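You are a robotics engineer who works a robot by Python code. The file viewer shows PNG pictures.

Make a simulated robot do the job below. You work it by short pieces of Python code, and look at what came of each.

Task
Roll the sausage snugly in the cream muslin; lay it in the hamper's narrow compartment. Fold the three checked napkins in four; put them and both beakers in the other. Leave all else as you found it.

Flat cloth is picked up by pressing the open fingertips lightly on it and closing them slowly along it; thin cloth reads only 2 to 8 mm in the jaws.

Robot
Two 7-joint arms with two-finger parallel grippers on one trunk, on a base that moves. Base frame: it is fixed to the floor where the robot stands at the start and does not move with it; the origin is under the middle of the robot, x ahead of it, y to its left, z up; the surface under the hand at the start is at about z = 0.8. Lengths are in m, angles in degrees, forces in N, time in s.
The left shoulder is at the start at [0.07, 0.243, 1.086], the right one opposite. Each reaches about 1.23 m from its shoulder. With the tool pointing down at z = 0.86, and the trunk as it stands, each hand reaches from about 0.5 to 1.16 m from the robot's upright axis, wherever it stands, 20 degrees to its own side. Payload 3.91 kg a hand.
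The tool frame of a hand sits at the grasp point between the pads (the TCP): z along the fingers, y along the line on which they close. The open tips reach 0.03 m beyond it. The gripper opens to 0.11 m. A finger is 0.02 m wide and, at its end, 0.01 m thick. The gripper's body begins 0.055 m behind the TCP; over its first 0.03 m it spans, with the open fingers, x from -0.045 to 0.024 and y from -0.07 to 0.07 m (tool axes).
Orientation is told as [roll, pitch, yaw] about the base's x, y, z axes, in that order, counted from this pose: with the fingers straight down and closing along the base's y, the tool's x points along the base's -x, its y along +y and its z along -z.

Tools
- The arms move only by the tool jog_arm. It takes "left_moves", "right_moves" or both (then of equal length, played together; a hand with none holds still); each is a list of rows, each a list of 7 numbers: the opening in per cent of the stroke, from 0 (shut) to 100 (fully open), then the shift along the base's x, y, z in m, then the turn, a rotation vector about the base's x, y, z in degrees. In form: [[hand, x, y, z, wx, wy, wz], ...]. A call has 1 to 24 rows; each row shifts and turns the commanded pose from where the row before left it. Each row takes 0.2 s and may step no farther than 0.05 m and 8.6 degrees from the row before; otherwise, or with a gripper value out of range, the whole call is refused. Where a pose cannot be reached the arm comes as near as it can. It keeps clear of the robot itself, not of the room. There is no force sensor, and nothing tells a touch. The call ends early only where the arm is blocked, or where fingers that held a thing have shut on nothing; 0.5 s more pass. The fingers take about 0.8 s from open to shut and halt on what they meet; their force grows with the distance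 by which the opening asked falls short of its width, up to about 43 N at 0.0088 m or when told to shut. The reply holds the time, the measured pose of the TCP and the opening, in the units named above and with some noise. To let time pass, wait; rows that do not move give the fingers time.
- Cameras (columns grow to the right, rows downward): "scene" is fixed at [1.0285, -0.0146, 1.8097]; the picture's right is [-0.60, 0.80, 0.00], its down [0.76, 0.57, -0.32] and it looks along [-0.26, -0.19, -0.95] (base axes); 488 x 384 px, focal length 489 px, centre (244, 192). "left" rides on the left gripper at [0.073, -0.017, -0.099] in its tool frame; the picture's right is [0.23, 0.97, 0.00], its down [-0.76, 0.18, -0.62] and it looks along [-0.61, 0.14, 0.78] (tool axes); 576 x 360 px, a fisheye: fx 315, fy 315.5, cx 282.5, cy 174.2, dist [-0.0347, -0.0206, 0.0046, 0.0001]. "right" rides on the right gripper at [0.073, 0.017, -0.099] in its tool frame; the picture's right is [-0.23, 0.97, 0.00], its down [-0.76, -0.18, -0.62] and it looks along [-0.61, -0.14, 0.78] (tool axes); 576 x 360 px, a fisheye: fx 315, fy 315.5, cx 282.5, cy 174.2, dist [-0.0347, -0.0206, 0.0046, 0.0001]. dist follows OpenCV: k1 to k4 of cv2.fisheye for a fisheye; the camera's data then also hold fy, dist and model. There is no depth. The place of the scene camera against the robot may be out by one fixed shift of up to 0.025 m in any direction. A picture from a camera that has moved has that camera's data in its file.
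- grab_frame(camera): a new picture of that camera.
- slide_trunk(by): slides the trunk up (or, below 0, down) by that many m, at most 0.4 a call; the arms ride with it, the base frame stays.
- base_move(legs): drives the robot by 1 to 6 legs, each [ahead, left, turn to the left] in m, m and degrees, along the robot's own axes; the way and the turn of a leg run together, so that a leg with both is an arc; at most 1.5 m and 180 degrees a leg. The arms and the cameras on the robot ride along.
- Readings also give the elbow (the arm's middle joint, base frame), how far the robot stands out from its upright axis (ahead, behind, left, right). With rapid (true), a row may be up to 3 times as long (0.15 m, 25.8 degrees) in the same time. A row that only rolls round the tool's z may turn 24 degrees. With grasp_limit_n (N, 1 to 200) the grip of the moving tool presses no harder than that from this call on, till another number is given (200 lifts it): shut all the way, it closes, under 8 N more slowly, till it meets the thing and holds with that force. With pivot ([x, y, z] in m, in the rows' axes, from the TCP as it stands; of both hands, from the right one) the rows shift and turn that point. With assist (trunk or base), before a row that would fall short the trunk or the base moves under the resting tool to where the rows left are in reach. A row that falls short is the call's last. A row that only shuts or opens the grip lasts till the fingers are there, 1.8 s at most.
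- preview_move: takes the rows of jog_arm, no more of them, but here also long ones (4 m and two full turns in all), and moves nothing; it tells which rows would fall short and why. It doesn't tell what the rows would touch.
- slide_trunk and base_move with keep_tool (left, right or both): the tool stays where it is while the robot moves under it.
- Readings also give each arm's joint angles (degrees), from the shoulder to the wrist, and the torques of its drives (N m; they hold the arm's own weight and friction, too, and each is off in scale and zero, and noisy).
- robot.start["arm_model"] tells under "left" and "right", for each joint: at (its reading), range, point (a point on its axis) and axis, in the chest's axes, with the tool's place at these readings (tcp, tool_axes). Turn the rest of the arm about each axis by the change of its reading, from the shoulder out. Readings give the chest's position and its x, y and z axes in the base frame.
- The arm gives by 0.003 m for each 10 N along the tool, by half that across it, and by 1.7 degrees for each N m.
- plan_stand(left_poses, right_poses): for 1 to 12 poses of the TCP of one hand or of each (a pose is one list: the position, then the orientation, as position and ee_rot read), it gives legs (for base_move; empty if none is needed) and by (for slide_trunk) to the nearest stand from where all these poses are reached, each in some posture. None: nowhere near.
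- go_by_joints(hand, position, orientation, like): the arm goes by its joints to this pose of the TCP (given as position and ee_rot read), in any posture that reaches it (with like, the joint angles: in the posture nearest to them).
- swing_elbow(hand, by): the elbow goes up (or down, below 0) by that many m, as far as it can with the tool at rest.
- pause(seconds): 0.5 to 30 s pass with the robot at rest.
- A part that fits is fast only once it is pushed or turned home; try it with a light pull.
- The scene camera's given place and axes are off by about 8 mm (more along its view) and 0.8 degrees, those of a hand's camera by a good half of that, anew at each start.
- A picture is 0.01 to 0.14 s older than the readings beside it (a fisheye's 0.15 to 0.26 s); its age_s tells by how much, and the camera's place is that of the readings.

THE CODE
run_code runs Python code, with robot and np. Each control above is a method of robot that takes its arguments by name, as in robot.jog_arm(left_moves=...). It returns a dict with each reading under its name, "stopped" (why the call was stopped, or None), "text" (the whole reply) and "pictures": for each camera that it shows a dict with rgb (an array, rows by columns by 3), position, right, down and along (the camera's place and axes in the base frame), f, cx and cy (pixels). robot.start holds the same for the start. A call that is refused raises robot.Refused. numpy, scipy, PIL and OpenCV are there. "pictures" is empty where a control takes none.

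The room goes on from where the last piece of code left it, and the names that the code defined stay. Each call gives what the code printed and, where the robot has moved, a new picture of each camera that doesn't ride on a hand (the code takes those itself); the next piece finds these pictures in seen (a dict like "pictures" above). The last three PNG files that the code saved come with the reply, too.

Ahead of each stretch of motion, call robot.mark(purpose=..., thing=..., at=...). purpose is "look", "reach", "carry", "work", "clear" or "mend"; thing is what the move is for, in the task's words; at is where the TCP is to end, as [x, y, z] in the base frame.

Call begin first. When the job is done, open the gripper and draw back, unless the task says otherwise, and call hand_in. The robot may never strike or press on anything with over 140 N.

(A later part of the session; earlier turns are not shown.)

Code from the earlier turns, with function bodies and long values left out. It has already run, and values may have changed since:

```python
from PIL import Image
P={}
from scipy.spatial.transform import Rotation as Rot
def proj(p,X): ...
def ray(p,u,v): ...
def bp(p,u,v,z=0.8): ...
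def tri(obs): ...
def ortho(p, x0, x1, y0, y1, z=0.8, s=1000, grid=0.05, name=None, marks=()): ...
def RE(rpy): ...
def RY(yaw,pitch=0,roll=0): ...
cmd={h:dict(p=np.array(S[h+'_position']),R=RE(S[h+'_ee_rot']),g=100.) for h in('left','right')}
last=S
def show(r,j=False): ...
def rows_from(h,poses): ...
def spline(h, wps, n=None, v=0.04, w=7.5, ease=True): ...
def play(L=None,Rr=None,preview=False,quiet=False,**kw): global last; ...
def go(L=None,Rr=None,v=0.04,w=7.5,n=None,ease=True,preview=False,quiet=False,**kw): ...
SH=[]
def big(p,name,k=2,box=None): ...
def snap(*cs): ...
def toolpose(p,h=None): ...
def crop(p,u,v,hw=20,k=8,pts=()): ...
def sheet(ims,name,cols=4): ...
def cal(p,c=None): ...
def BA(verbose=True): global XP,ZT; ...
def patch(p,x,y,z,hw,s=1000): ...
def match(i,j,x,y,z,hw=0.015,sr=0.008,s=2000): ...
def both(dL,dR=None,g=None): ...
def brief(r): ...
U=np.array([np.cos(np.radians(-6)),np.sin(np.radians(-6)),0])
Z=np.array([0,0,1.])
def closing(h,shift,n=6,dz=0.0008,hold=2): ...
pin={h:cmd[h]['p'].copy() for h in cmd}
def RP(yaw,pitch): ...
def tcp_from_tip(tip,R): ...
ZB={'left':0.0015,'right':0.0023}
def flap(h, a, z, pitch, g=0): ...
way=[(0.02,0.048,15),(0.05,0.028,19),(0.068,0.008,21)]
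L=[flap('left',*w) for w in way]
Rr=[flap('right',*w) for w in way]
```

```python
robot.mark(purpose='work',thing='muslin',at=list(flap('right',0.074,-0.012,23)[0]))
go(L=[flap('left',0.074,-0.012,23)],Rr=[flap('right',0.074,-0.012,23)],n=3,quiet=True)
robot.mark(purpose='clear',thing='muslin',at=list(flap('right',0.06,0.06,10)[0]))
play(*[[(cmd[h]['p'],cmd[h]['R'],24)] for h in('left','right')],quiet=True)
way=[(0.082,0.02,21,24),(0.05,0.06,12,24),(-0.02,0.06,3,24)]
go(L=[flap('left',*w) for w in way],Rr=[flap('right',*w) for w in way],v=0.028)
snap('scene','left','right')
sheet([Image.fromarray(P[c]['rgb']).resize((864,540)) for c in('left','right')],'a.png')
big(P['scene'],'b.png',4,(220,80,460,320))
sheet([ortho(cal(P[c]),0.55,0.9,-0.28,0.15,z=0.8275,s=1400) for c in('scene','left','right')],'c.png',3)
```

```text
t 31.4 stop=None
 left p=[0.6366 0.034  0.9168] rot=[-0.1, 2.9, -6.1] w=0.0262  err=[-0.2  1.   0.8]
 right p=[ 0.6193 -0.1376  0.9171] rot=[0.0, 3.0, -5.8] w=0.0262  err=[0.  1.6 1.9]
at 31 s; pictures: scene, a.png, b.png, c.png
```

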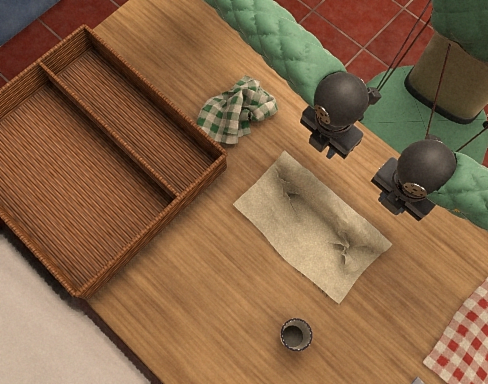

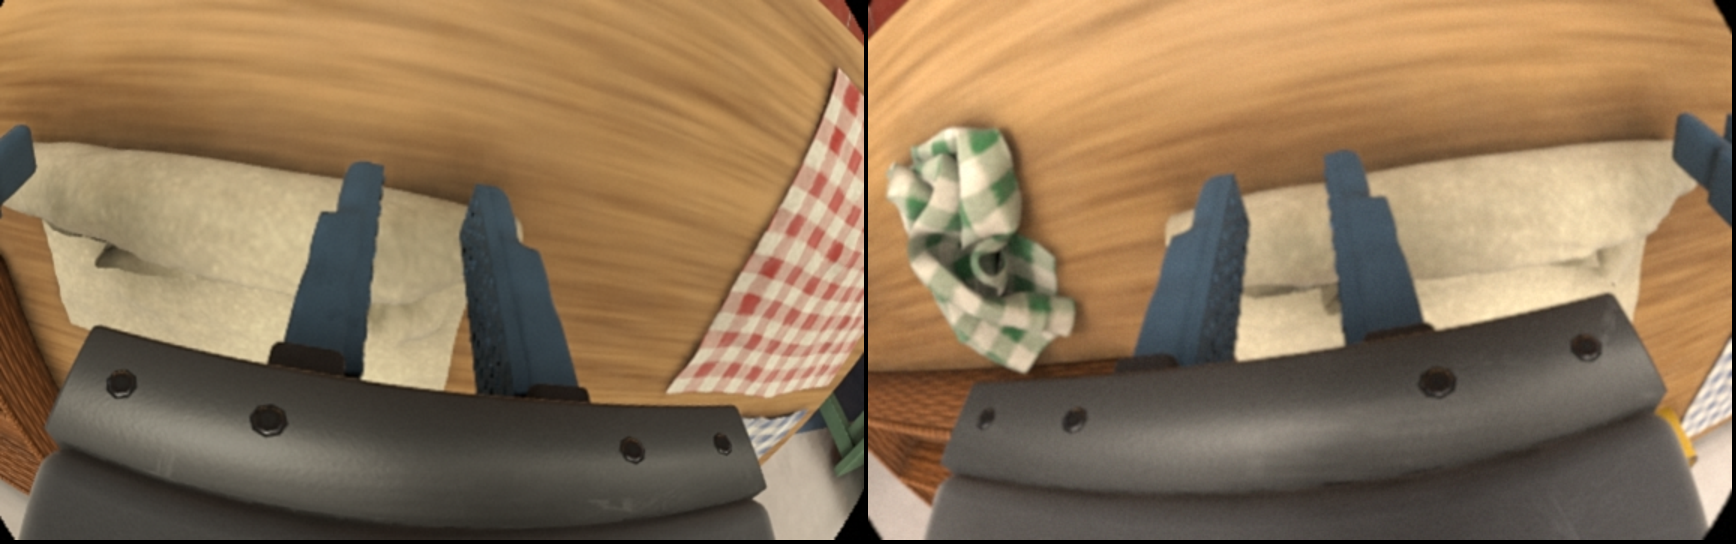

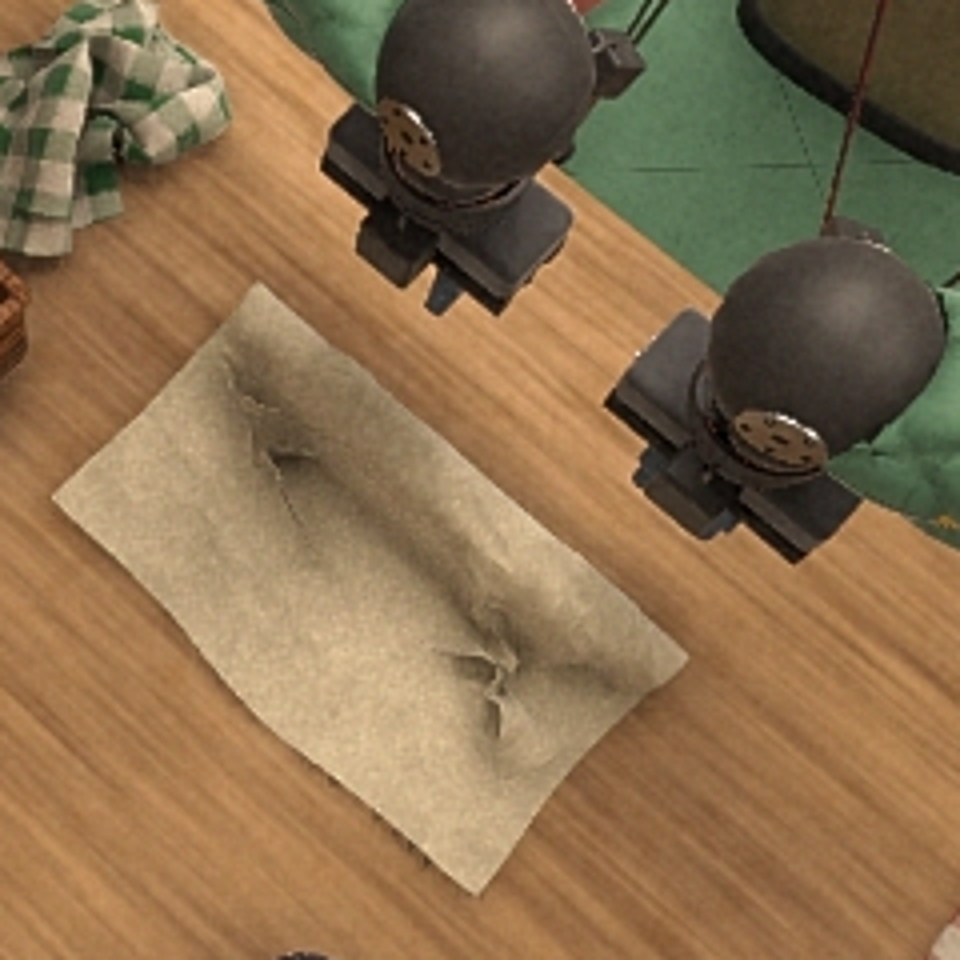

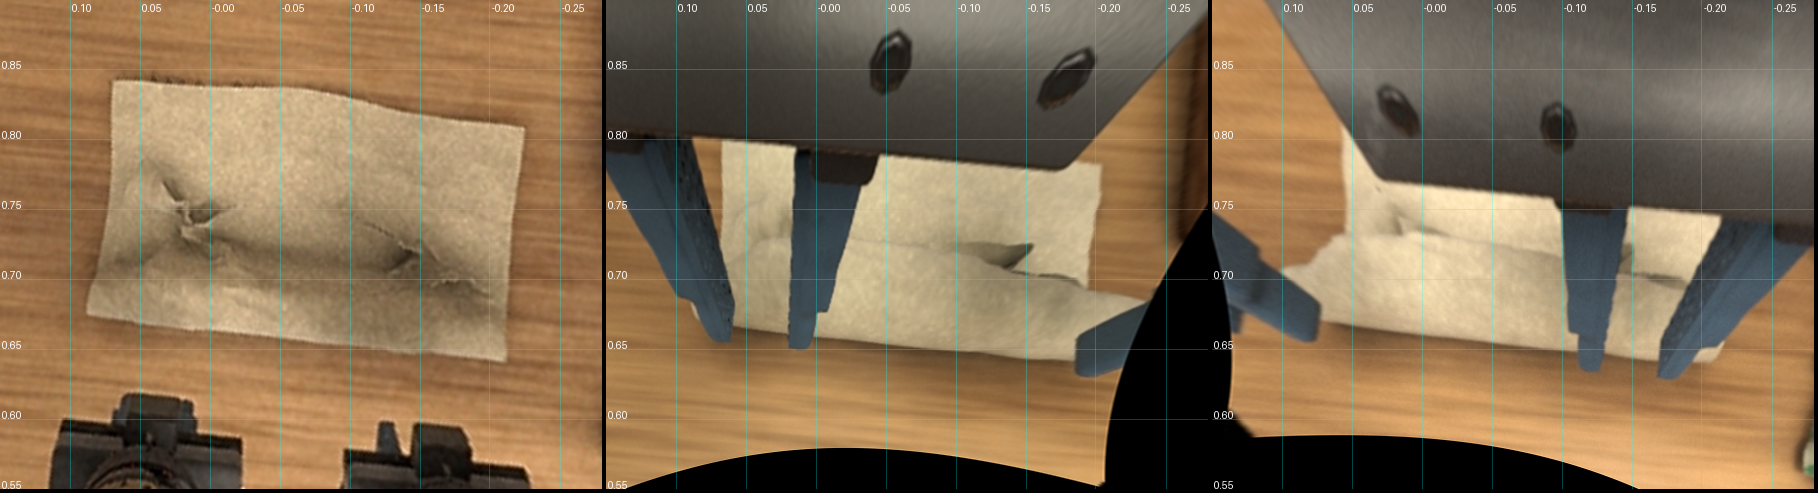

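```python
def stroke(c,yaw=-6,rr=0.025,rc=0.0235,zc=0.8255,low=0.015,aend=15,h='right',g=100,n=14):
    u=np.array([np.cos(np.radians(yaw)),np.sin(np.radians(yaw)),0]); R=RP(yaw,0)
    t1=low/rc; t2=t1+np.pi/2; t3=t2+0.02/rc; t4=t3+np.radians(aend)
    def F(t):
        if t<t1: return rr*t-rc,-low+rc*t
        if t<t2: a=t2-t; return rr*t-rc*np.sin(a),rc*np.cos(a)
        if t<t3: return rr*t+rc*(t-t2),rc
        a=t-t3; return rr*t+0.02+rc*np.sin(a),rc*np.cos(a)
    def pose(a,z): return (np.array([c[0],c[1],0])+u*(a-0.01)+Z*(zc+z+0.03-ZB[h]),R,g)
    return pose,[pose(*F(t)) for t in np.linspace(0,t4,n+1)[1:]],rr*t4,F
pose,st,trav,F=stroke((0.684,-0.064)); print(trav)
pre=pose(-0.034,-0.015)
robot.mark(purpose='reach',thing='sausage in the muslin',at=list(pre[0]))
go(L=[([0.635,0.13,0.93],RP(-30,0),30),([0.68,0.21,0.94],RP(-70,0),36)],Rr=[([0.622,-0.095,0.895],RP(-6,1),70),(pose(-0.04,0.005)[0],pre[1],100),pre],quiet=True)
robot.mark(purpose='work',thing='sausage in the muslin',at=list(st[-1][0]))
r=play(Rr=[pose(*F(0))]+st); brief(r)
snap('scene','left','right')
sheet([Image.fromarray(P[c]['rgb']).resize((864,540)) for c in('left','right')],'a.png')
big(P['scene'],'b.png',4,(220,80,460,320))
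sheet([ortho(cal(P[c]),0.55,0.9,-0.28,0.15,z=0.8275,s=1400) for c in('scene','left','right')],'c.png',3)
```

```text
0.08304893541804265
t 38.2 stop=None
 left p=[0.6788 0.2113 0.9409] rot=[-0.1, -0.1, -69.9] w=0.0401  err=[-1.2  1.3  0.9]
 right p=[ 0.782  -0.0736  0.8781] rot=[-0.3, 0.0, -5.9] w=0.1100  err=[-0.6  0.8  2.2]
l z=0.9409 e=[-1.2  1.3  0.9] tq=[40.35, -3.14, 32.49, -2.37] w=0.0401 | r z=0.8781 e=[-0.6  0.8  2.2] tq=[44.95, 0.04, 19.26, 0.42] w=0.1100
at 39 s; pictures: scene, a.png, b.png, c.png
```

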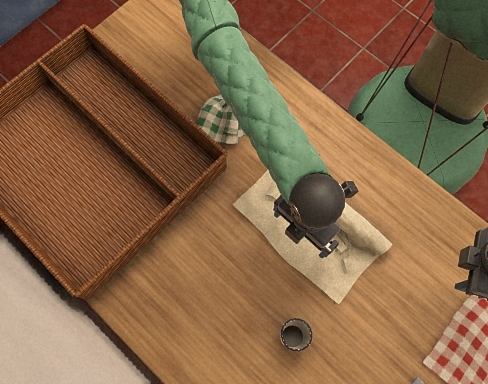

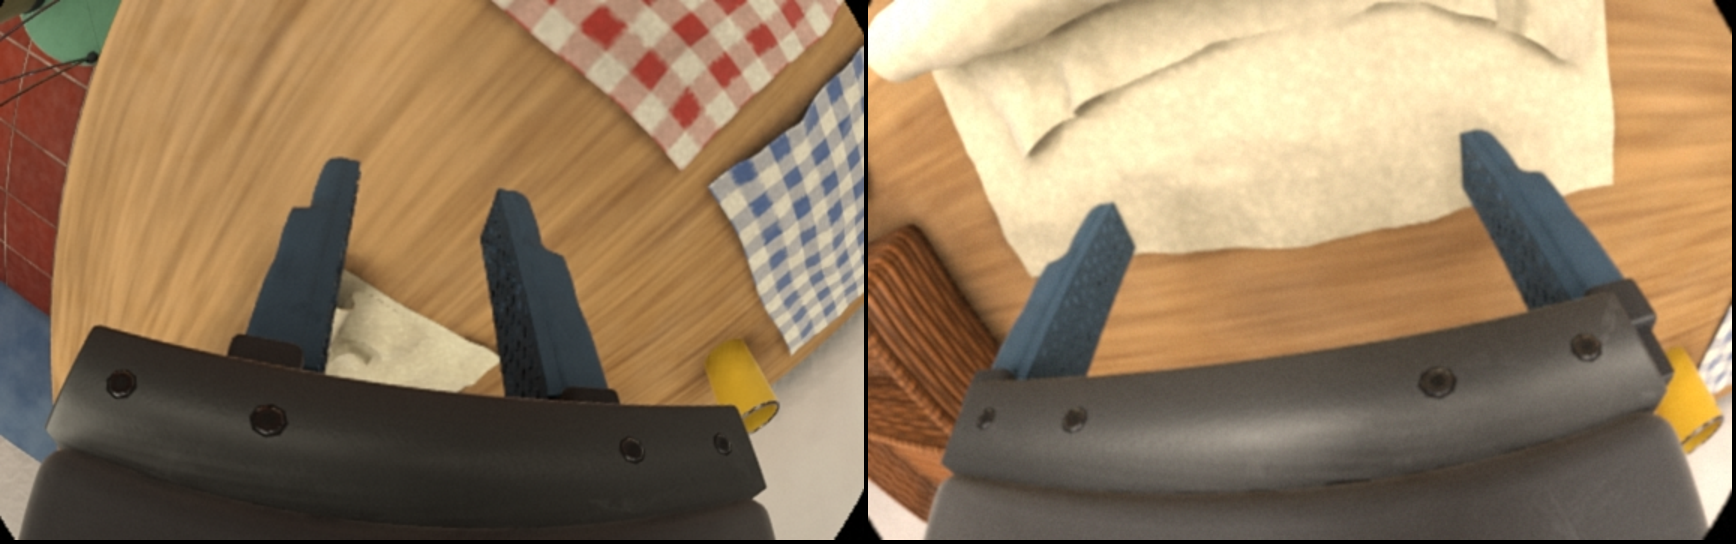

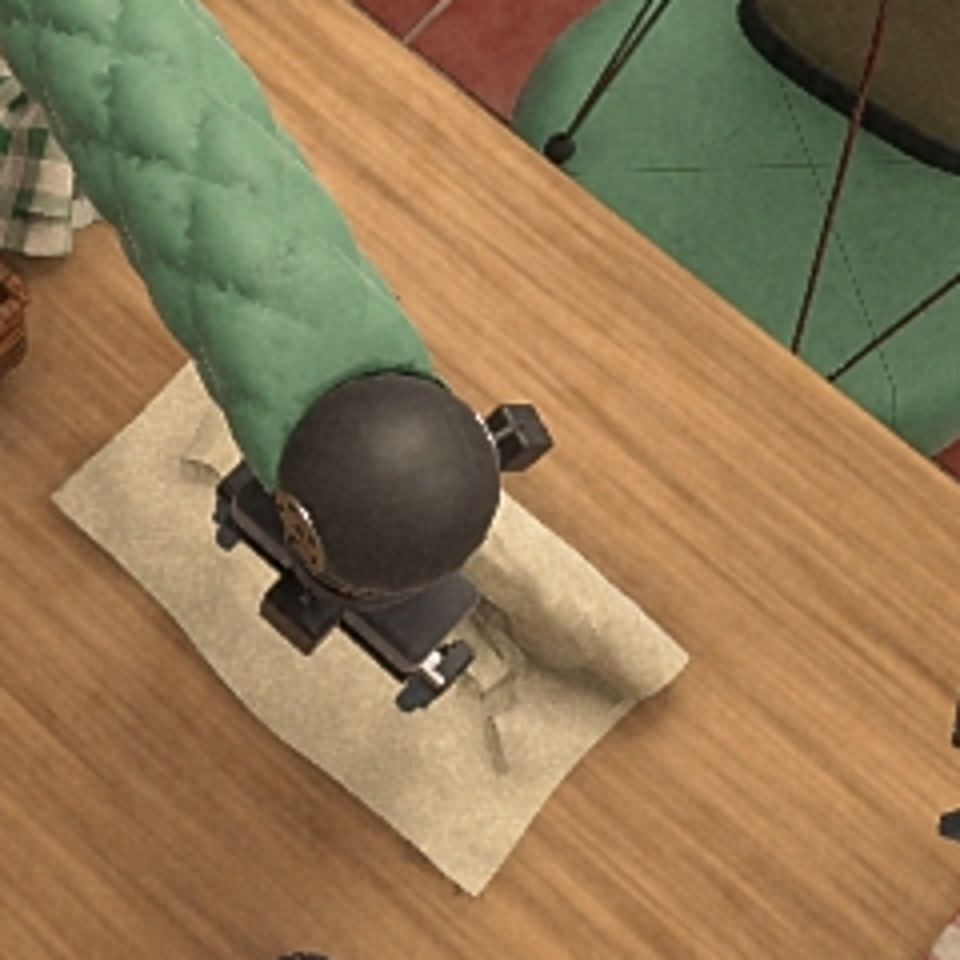

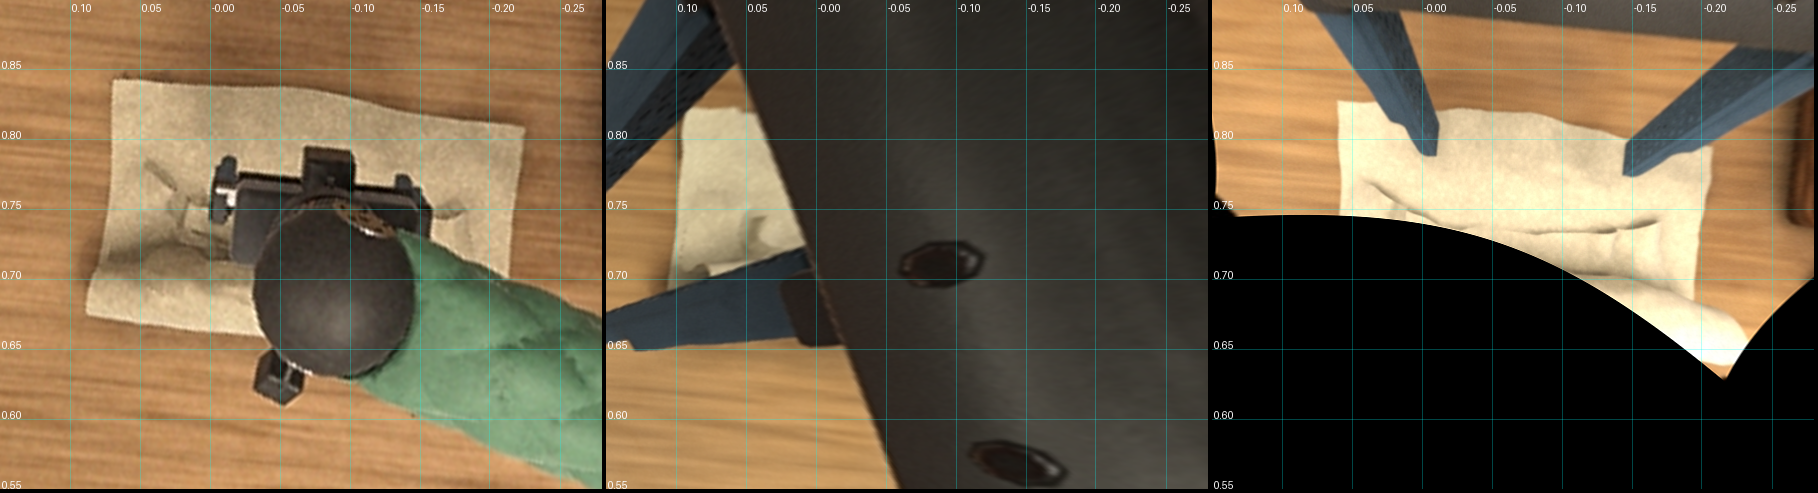

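```python
pose,st,trav,F=stroke((0.684,-0.064),rr=0.0235,rc=0.0205,zc=0.8245,low=0.012,aend=10); print(trav)
pre=pose(-0.034,-0.012)
robot.mark(purpose='mend',thing='sausage in the muslin',at=list(pre[0]))
go(Rr=[(pose(0.07,0.048)[0],None,None),(pose(-0.015,0.048)[0],None,None),(pose(-0.04,0.02)[0],None,None),pre],v=0.035,quiet=True); brief(last)
robot.mark(purpose='work',thing='sausage in the muslin',at=list(st[-1][0]))
r=play(Rr=[pose(*F(0))]+st[:9]); brief(r)
snap('scene','right')
big(P['right'],'a.png',2)
sheet([ortho(cal(P[c]),0.55,0.9,-0.28,0.15,z=0.8275,s=1600) for c in('scene','right')],'c.png',3)
```

```text
0.07769816425113503
l z=0.9411 e=[-0.9  0.8  1.1] tq=[41.7, -2.35, 32.4, -2.96] w=0.0401 | r z=0.8426 e=[-0.6  1.9  2.4] tq=[39.89, 1.37, 18.01, 1.0] w=0.1100
t 42.8 stop=None
 left p=[0.6789 0.2109 0.9411] rot=[0.0, -0.1, -69.9] w=0.0401  err=[-1.1  0.9  1.1]
 right p=[ 0.722  -0.0668  0.8768] rot=[0.0, -0.1, -5.7] w=0.1100  err=[-1.1  1.3  4.1]
l z=0.9411 e=[-1.1  0.9  1.1] tq=[40.33, -2.4, 31.84, -2.31] w=0.0401 | r z=0.8768 e=[-1.1  1.3  4.1] tq=[40.32, 0.62, 16.79, -0.61] w=0.1100
at 43 s; pictures: scene, a.png, c.png
```

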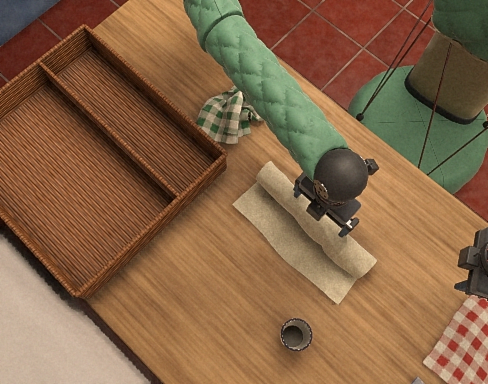

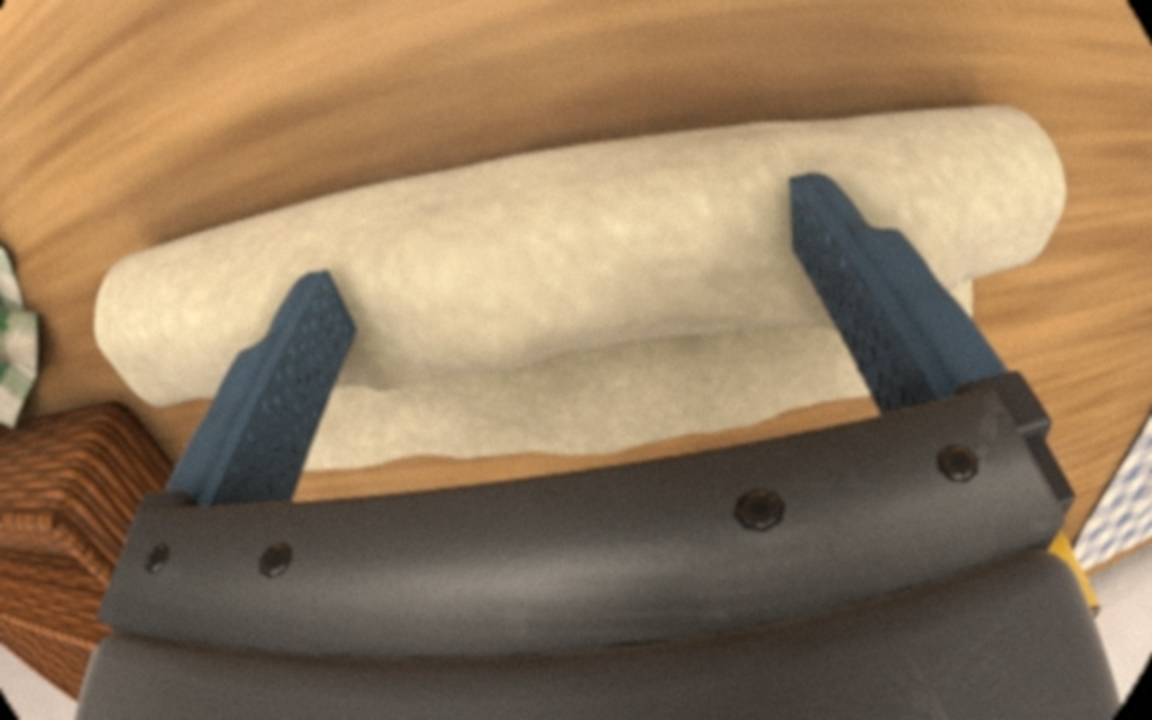

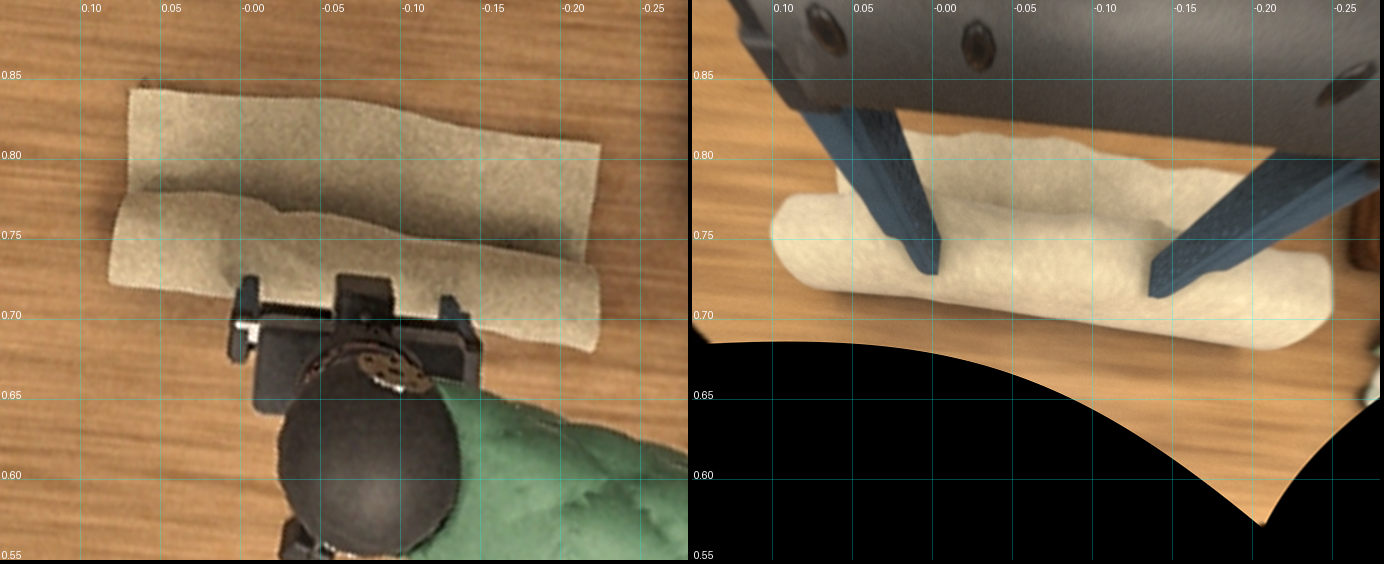

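```python
robot.mark(purpose='work',thing='sausage in the muslin',at=list(st[-1][0]))
t4=trav/0.0235
r=play(Rr=st[9:]+[pose(*F(t4+0.2))],quiet=True); brief(r)
snap('scene','right'); a=[ortho(cal(P[c]),0.6,0.95,-0.28,0.15,z=0.8275,s=1600) for c in('scene','right')]
sheet(a,'c.png'); big(P['right'],'a.png',2)
```

```text
l z=0.9412 e=[-1.1  0.8  1.2] tq=[40.09, -2.24, 31.77, -2.81] w=0.0401 | r z=0.8756 e=[-0.2  1.1  4.3] tq=[40.52, 0.61, 16.6, 0.39] w=0.1100
at 44 s; pictures: scene, c.png, a.png
```

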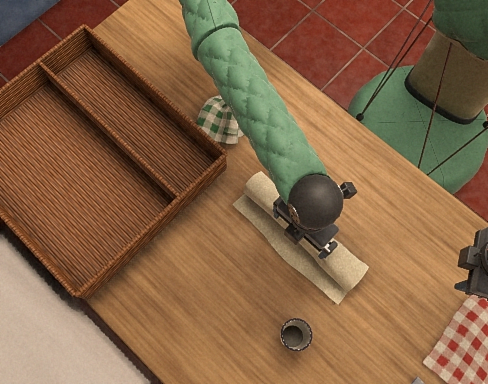

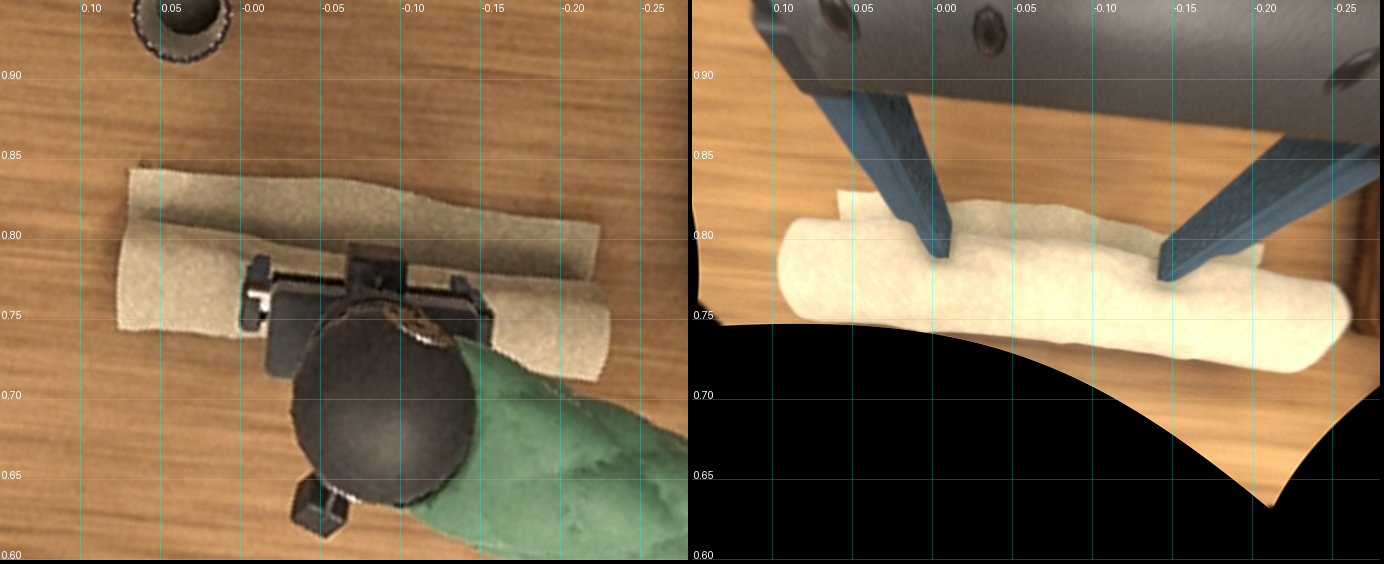

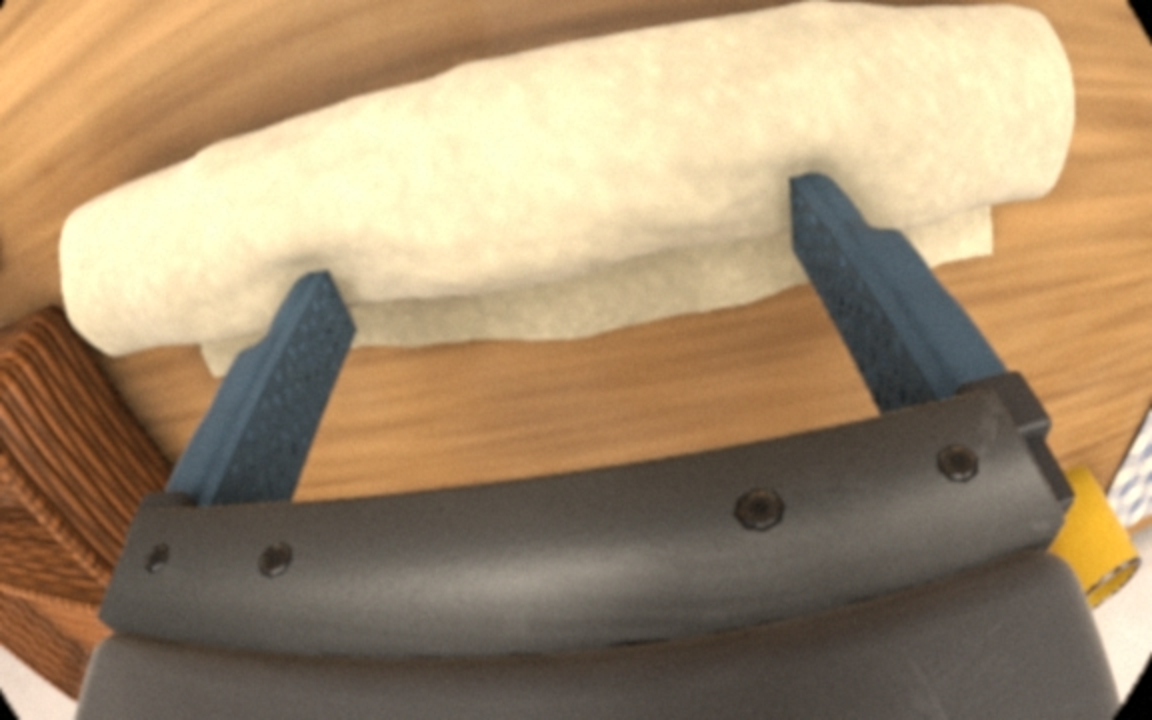

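```python
p=cmd['right']['p'].copy(); R=cmd['right']['R']
robot.mark(purpose='reach',thing='sausage in the muslin',at=list(p-U*0.06+Z*0.024))
r=play(Rr=[(p+U*0.002+Z*0.003,R,100),(p+U*0.003+Z*0.007,R,100),(p+U*0.002+Z*0.014,R,100),(p-U*0.008+Z*0.022,R,100),(p-U*0.03+Z*0.026,R,100),(p-U*0.05+Z*0.025,R,100)],quiet=True); brief(r)
snap('scene','right'); a=[ortho(cal(P[c]),0.6,0.95,-0.28,0.15,z=0.8275,s=1600) for c in('scene','right')]
snap('scene','right'); a+=[ortho(cal(P[c]),0.6,0.95,-0.28,0.15,z=0.8275,s=1600) for c in('scene','right')]
sheet(a,'c.png',2); big(P['right'],'a.png',2)
```

```text
l z=0.9411 e=[-0.9  1.   1.1] tq=[39.8, -2.93, 32.03, -3.08] w=0.0401 | r z=0.8989 e=[-1.2  1.1  2.6] tq=[42.71, 0.44, 18.99, -0.48] w=0.1100
at 46 s; pictures: scene, c.png, a.png
```

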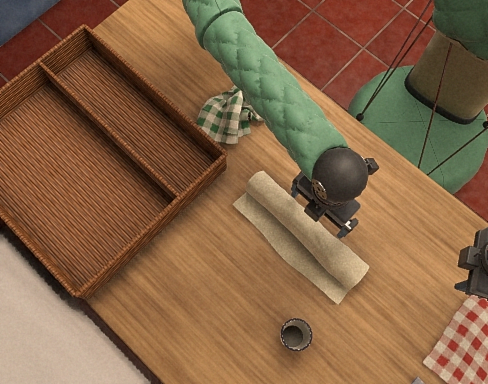

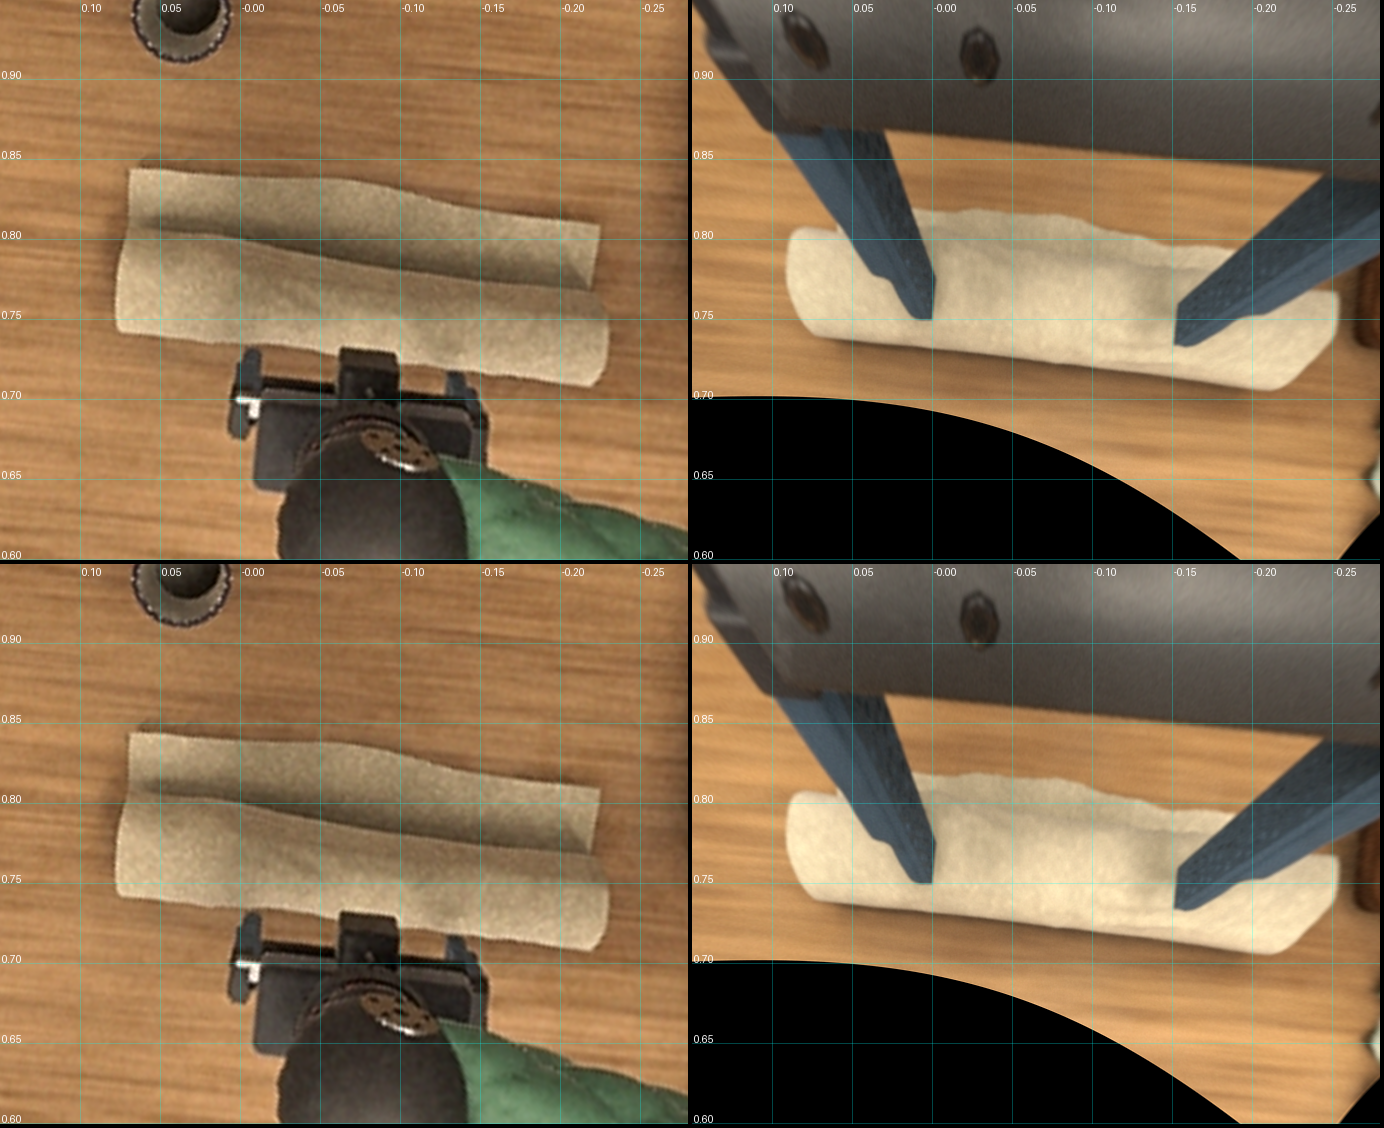

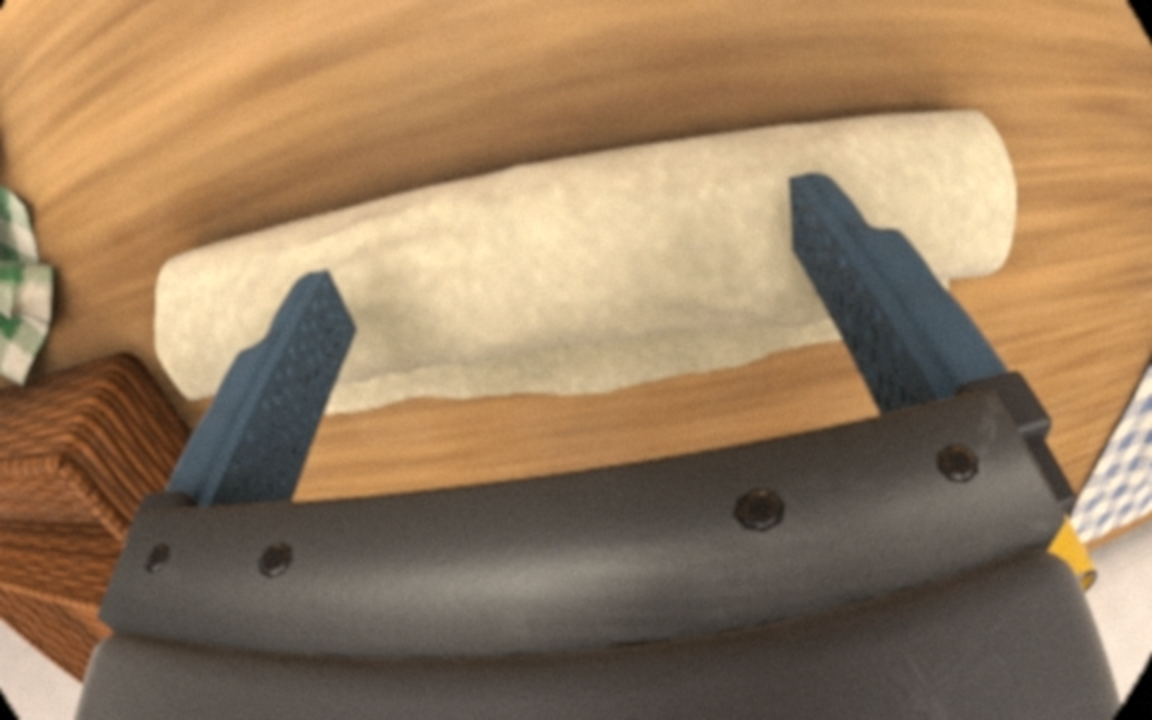

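```python
pose,st,trav,F=stroke((0.756,-0.073),yaw=-6.5,rr=0.0245,rc=0.021,zc=0.825,low=0.012,aend=0,n=13); print(trav)
pre=pose(-0.036,-0.012)
robot.mark(purpose='reach',thing='sausage in the muslin',at=list(pre[0]))
a=spline('right',[(pose(-0.041,0.02)[0],pre[1],None),pre],v=0.025)
play(Rr=a,quiet=True)
robot.mark(purpose='work',thing='sausage in the muslin',at=list(st[-2][0]))
r=play(Rr=[pose(*F(0))]+st[:-1]); brief(r)
snap('scene','right'); a=[ortho(cal(P[c]),0.65,1.0,-0.28,0.15,z=0.8275,s=1600) for c in('scene','right')]
sheet(a,'c.png',2); big(P['right'],'a.png',2)
```

```text
0.0758178433398083
t 50.3 stop=None
 left p=[0.6788 0.2111 0.9412] rot=[0.0, -0.2, -69.9] w=0.0401  err=[-1.2  1.1  1.2]
 right p=[ 0.8296 -0.0798  0.8778] rot=[-0.2, 0.1, -6.4] w=0.1100  err=[-0.9  1.7  4.1]
l z=0.9412 e=[-1.2  1.1  1.2] tq=[40.18, -3.03, 32.23, -2.7] w=0.0401 | r z=0.8778 e=[-0.9  1.7  4.1] tq=[43.34, 0.38, 16.83, -0.52] w=0.1100
at 50 s; pictures: scene, c.png, a.png
```

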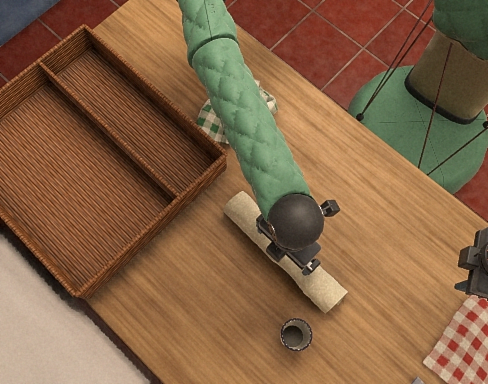

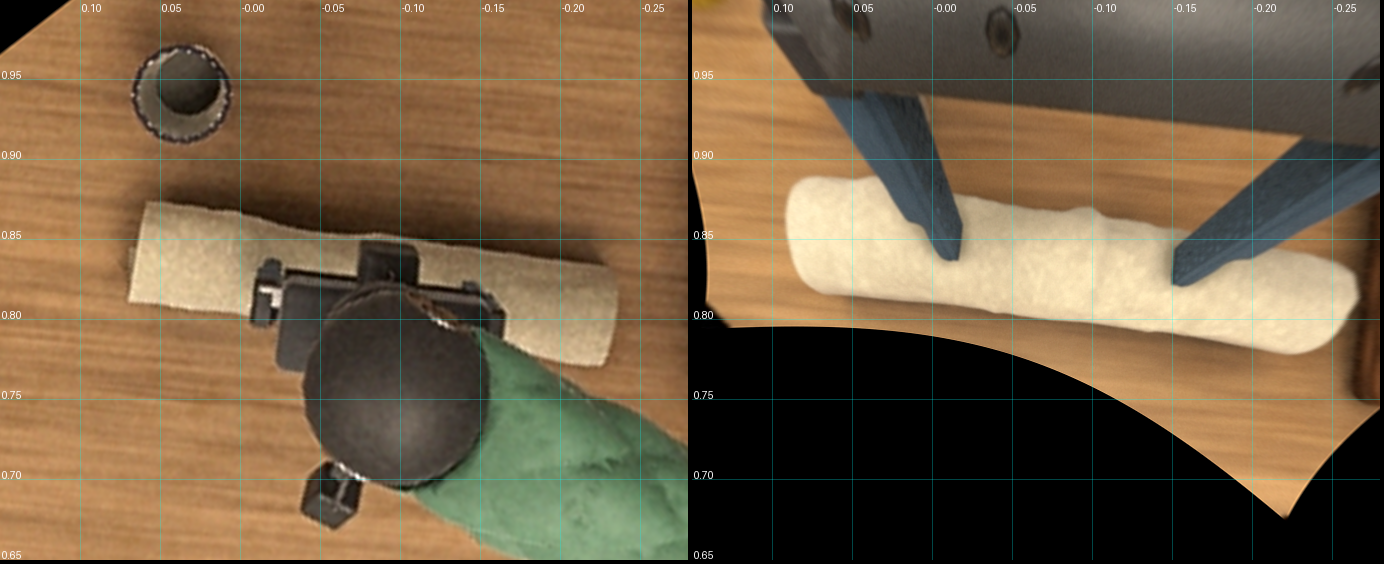

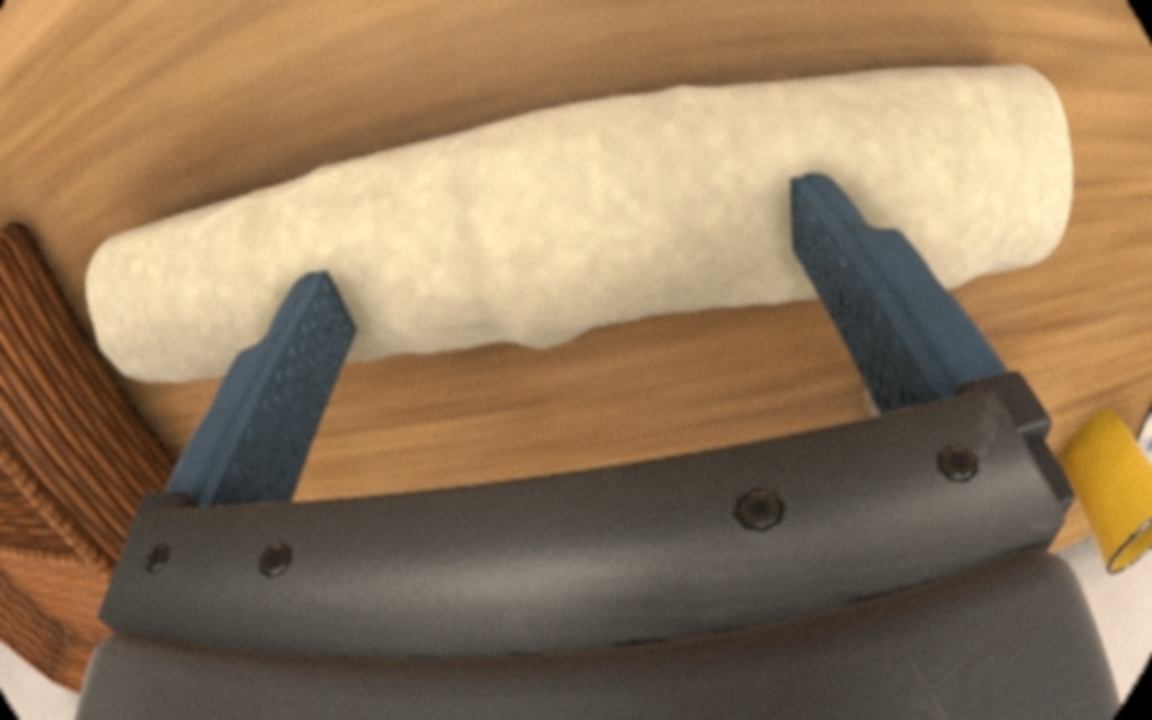

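```python
p=cmd['right']['p'].copy(); R=cmd['right']['R']
robot.mark(purpose='reach',thing='sausage in the muslin',at=[0.823,-0.081,0.843])
a=[(p+Z*0.004,R,100),(p+Z*0.011,R,100)]
sv=dict(cmd['right']); cmd['right']=dict(p=a[-1][0],R=R,g=100)
a+=spline('right',[([0.826,-0.081,0.905],RP(-30,0),95),([0.823,-0.081,0.90],RP(-97.5,0),84)],w=8.2); cmd['right']=sv
play(Rr=a)
snap('scene','right'); a=[ortho(cal(P[c]),0.65,1.0,-0.28,0.15,z=0.8275,s=1600) for c in('scene','right')]
sheet(a,'c.png',2); big(P['right'],'a.png',2)
sheet([ortho(cal(SH[8]),0.62,1.2,-0.83,-0.25,z=z,s=1400) for z in(0.88,0.808)],'b.png')
```

```text
t 53.8 stop=None
 left p=[0.679  0.2109 0.9411] rot=[0.0, -0.1, -69.9] w=0.0401  err=[-1.   0.9  1.1]
 right p=[ 0.822  -0.0794  0.9018] rot=[0.0, -0.4, -97.2] w=0.0927  err=[-1.   1.6  1.8]
at 54 s; pictures: scene, c.png, a.png, b.png
```

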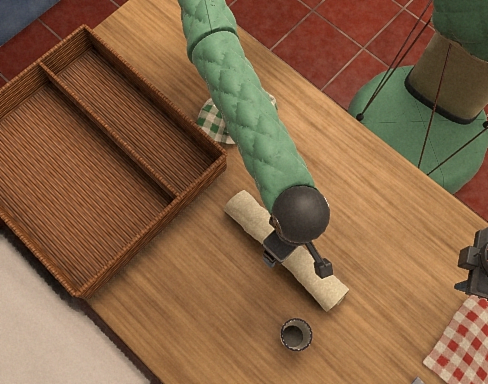

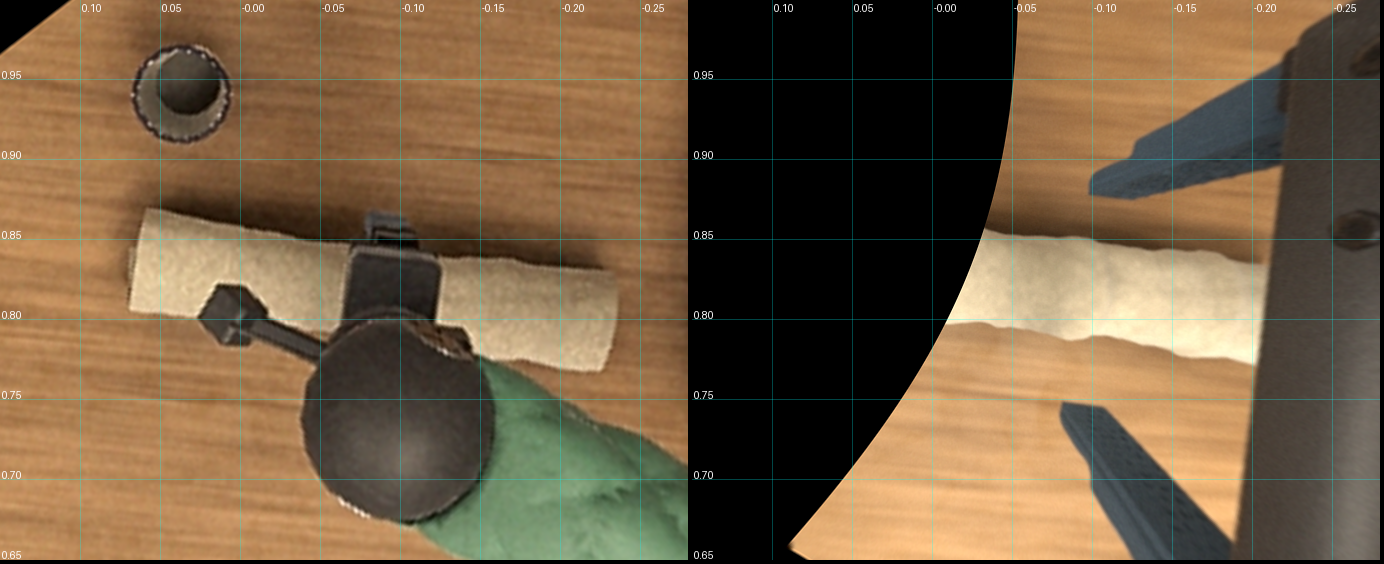

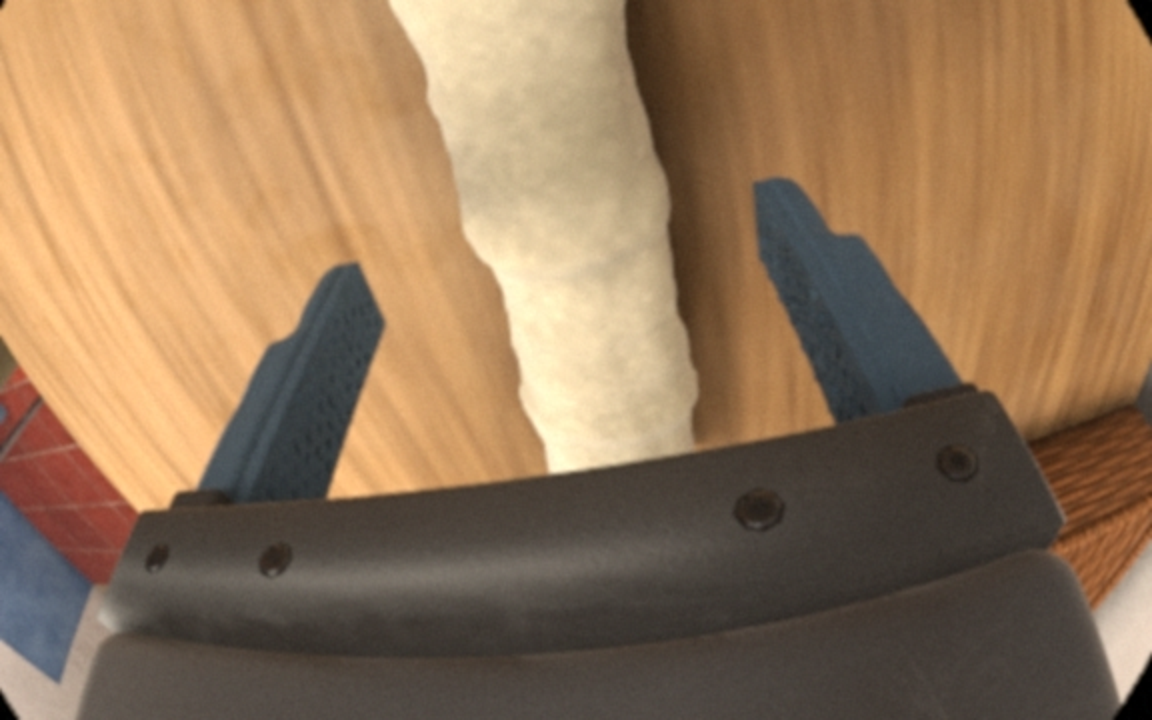

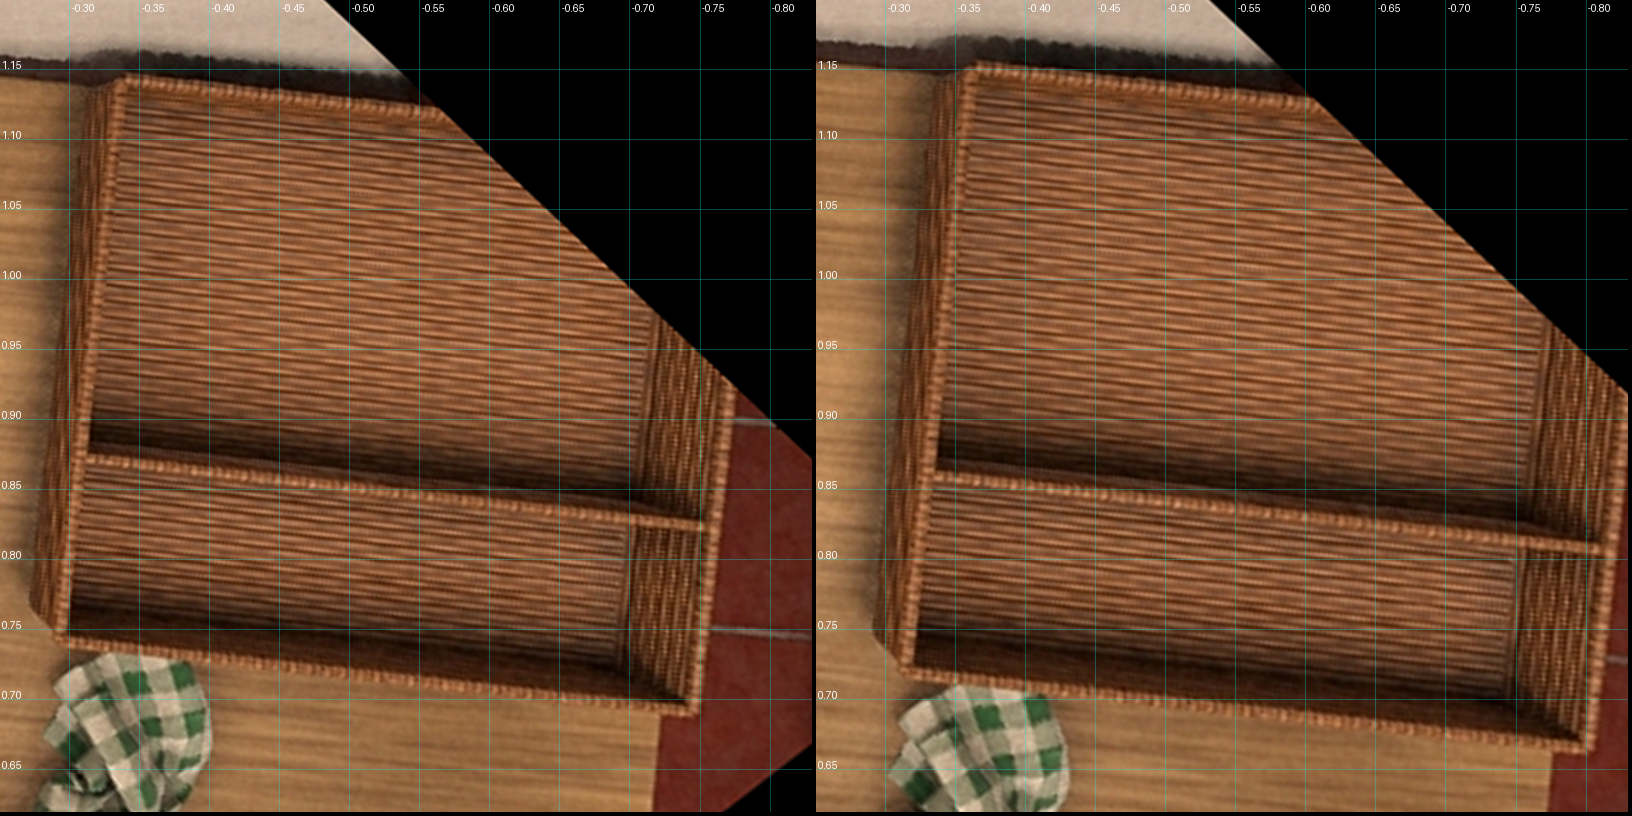

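```python
robot.mark(purpose='reach',thing='sausage in the muslin',at=[0.82,-0.082,0.838])
go(Rr=[([0.82,-0.082,0.8375],None,74)],v=0.025,quiet=True)
r=play(Rr=[(cmd['right']['p'],cmd['right']['R'],0)],grasp_limit_n=14)
robot.mark(purpose='carry',thing='sausage in the muslin',at=[0.79,-0.526,0.96])
go(Rr=[([0.819,-0.086,0.89],None,None),([0.816,-0.115,0.955],None,None)],v=0.028)
snap('scene','right','left')
sheet([Image.fromarray(P[c]['rgb']).resize((864,540)) for c in('left','right')],'a.png')
big(P['scene'],'b.png',4,(160,120,400,360))
```

```text
t 57.9 stop=None
 left p=[0.679  0.2109 0.9411] rot=[-0.1, -0.1, -69.9] w=0.0401  err=[-1.   0.9  1.1]
 right p=[ 0.8194 -0.0805  0.8394] rot=[-0.2, -0.4, -97.2] w=0.0481  err=[-0.6  1.5  1.9]
t 59.5 stop=None
 left p=[0.679  0.2109 0.9412] rot=[0.0, -0.1, -69.9] w=0.0401  err=[-1.   0.9  1.2]
 right p=[ 0.8146 -0.1137  0.9571] rot=[-0.2, -0.3, -97.2] w=0.0481  err=[-1.4  1.3  2.1]
at 61 s; pictures: scene, a.png, b.png
```

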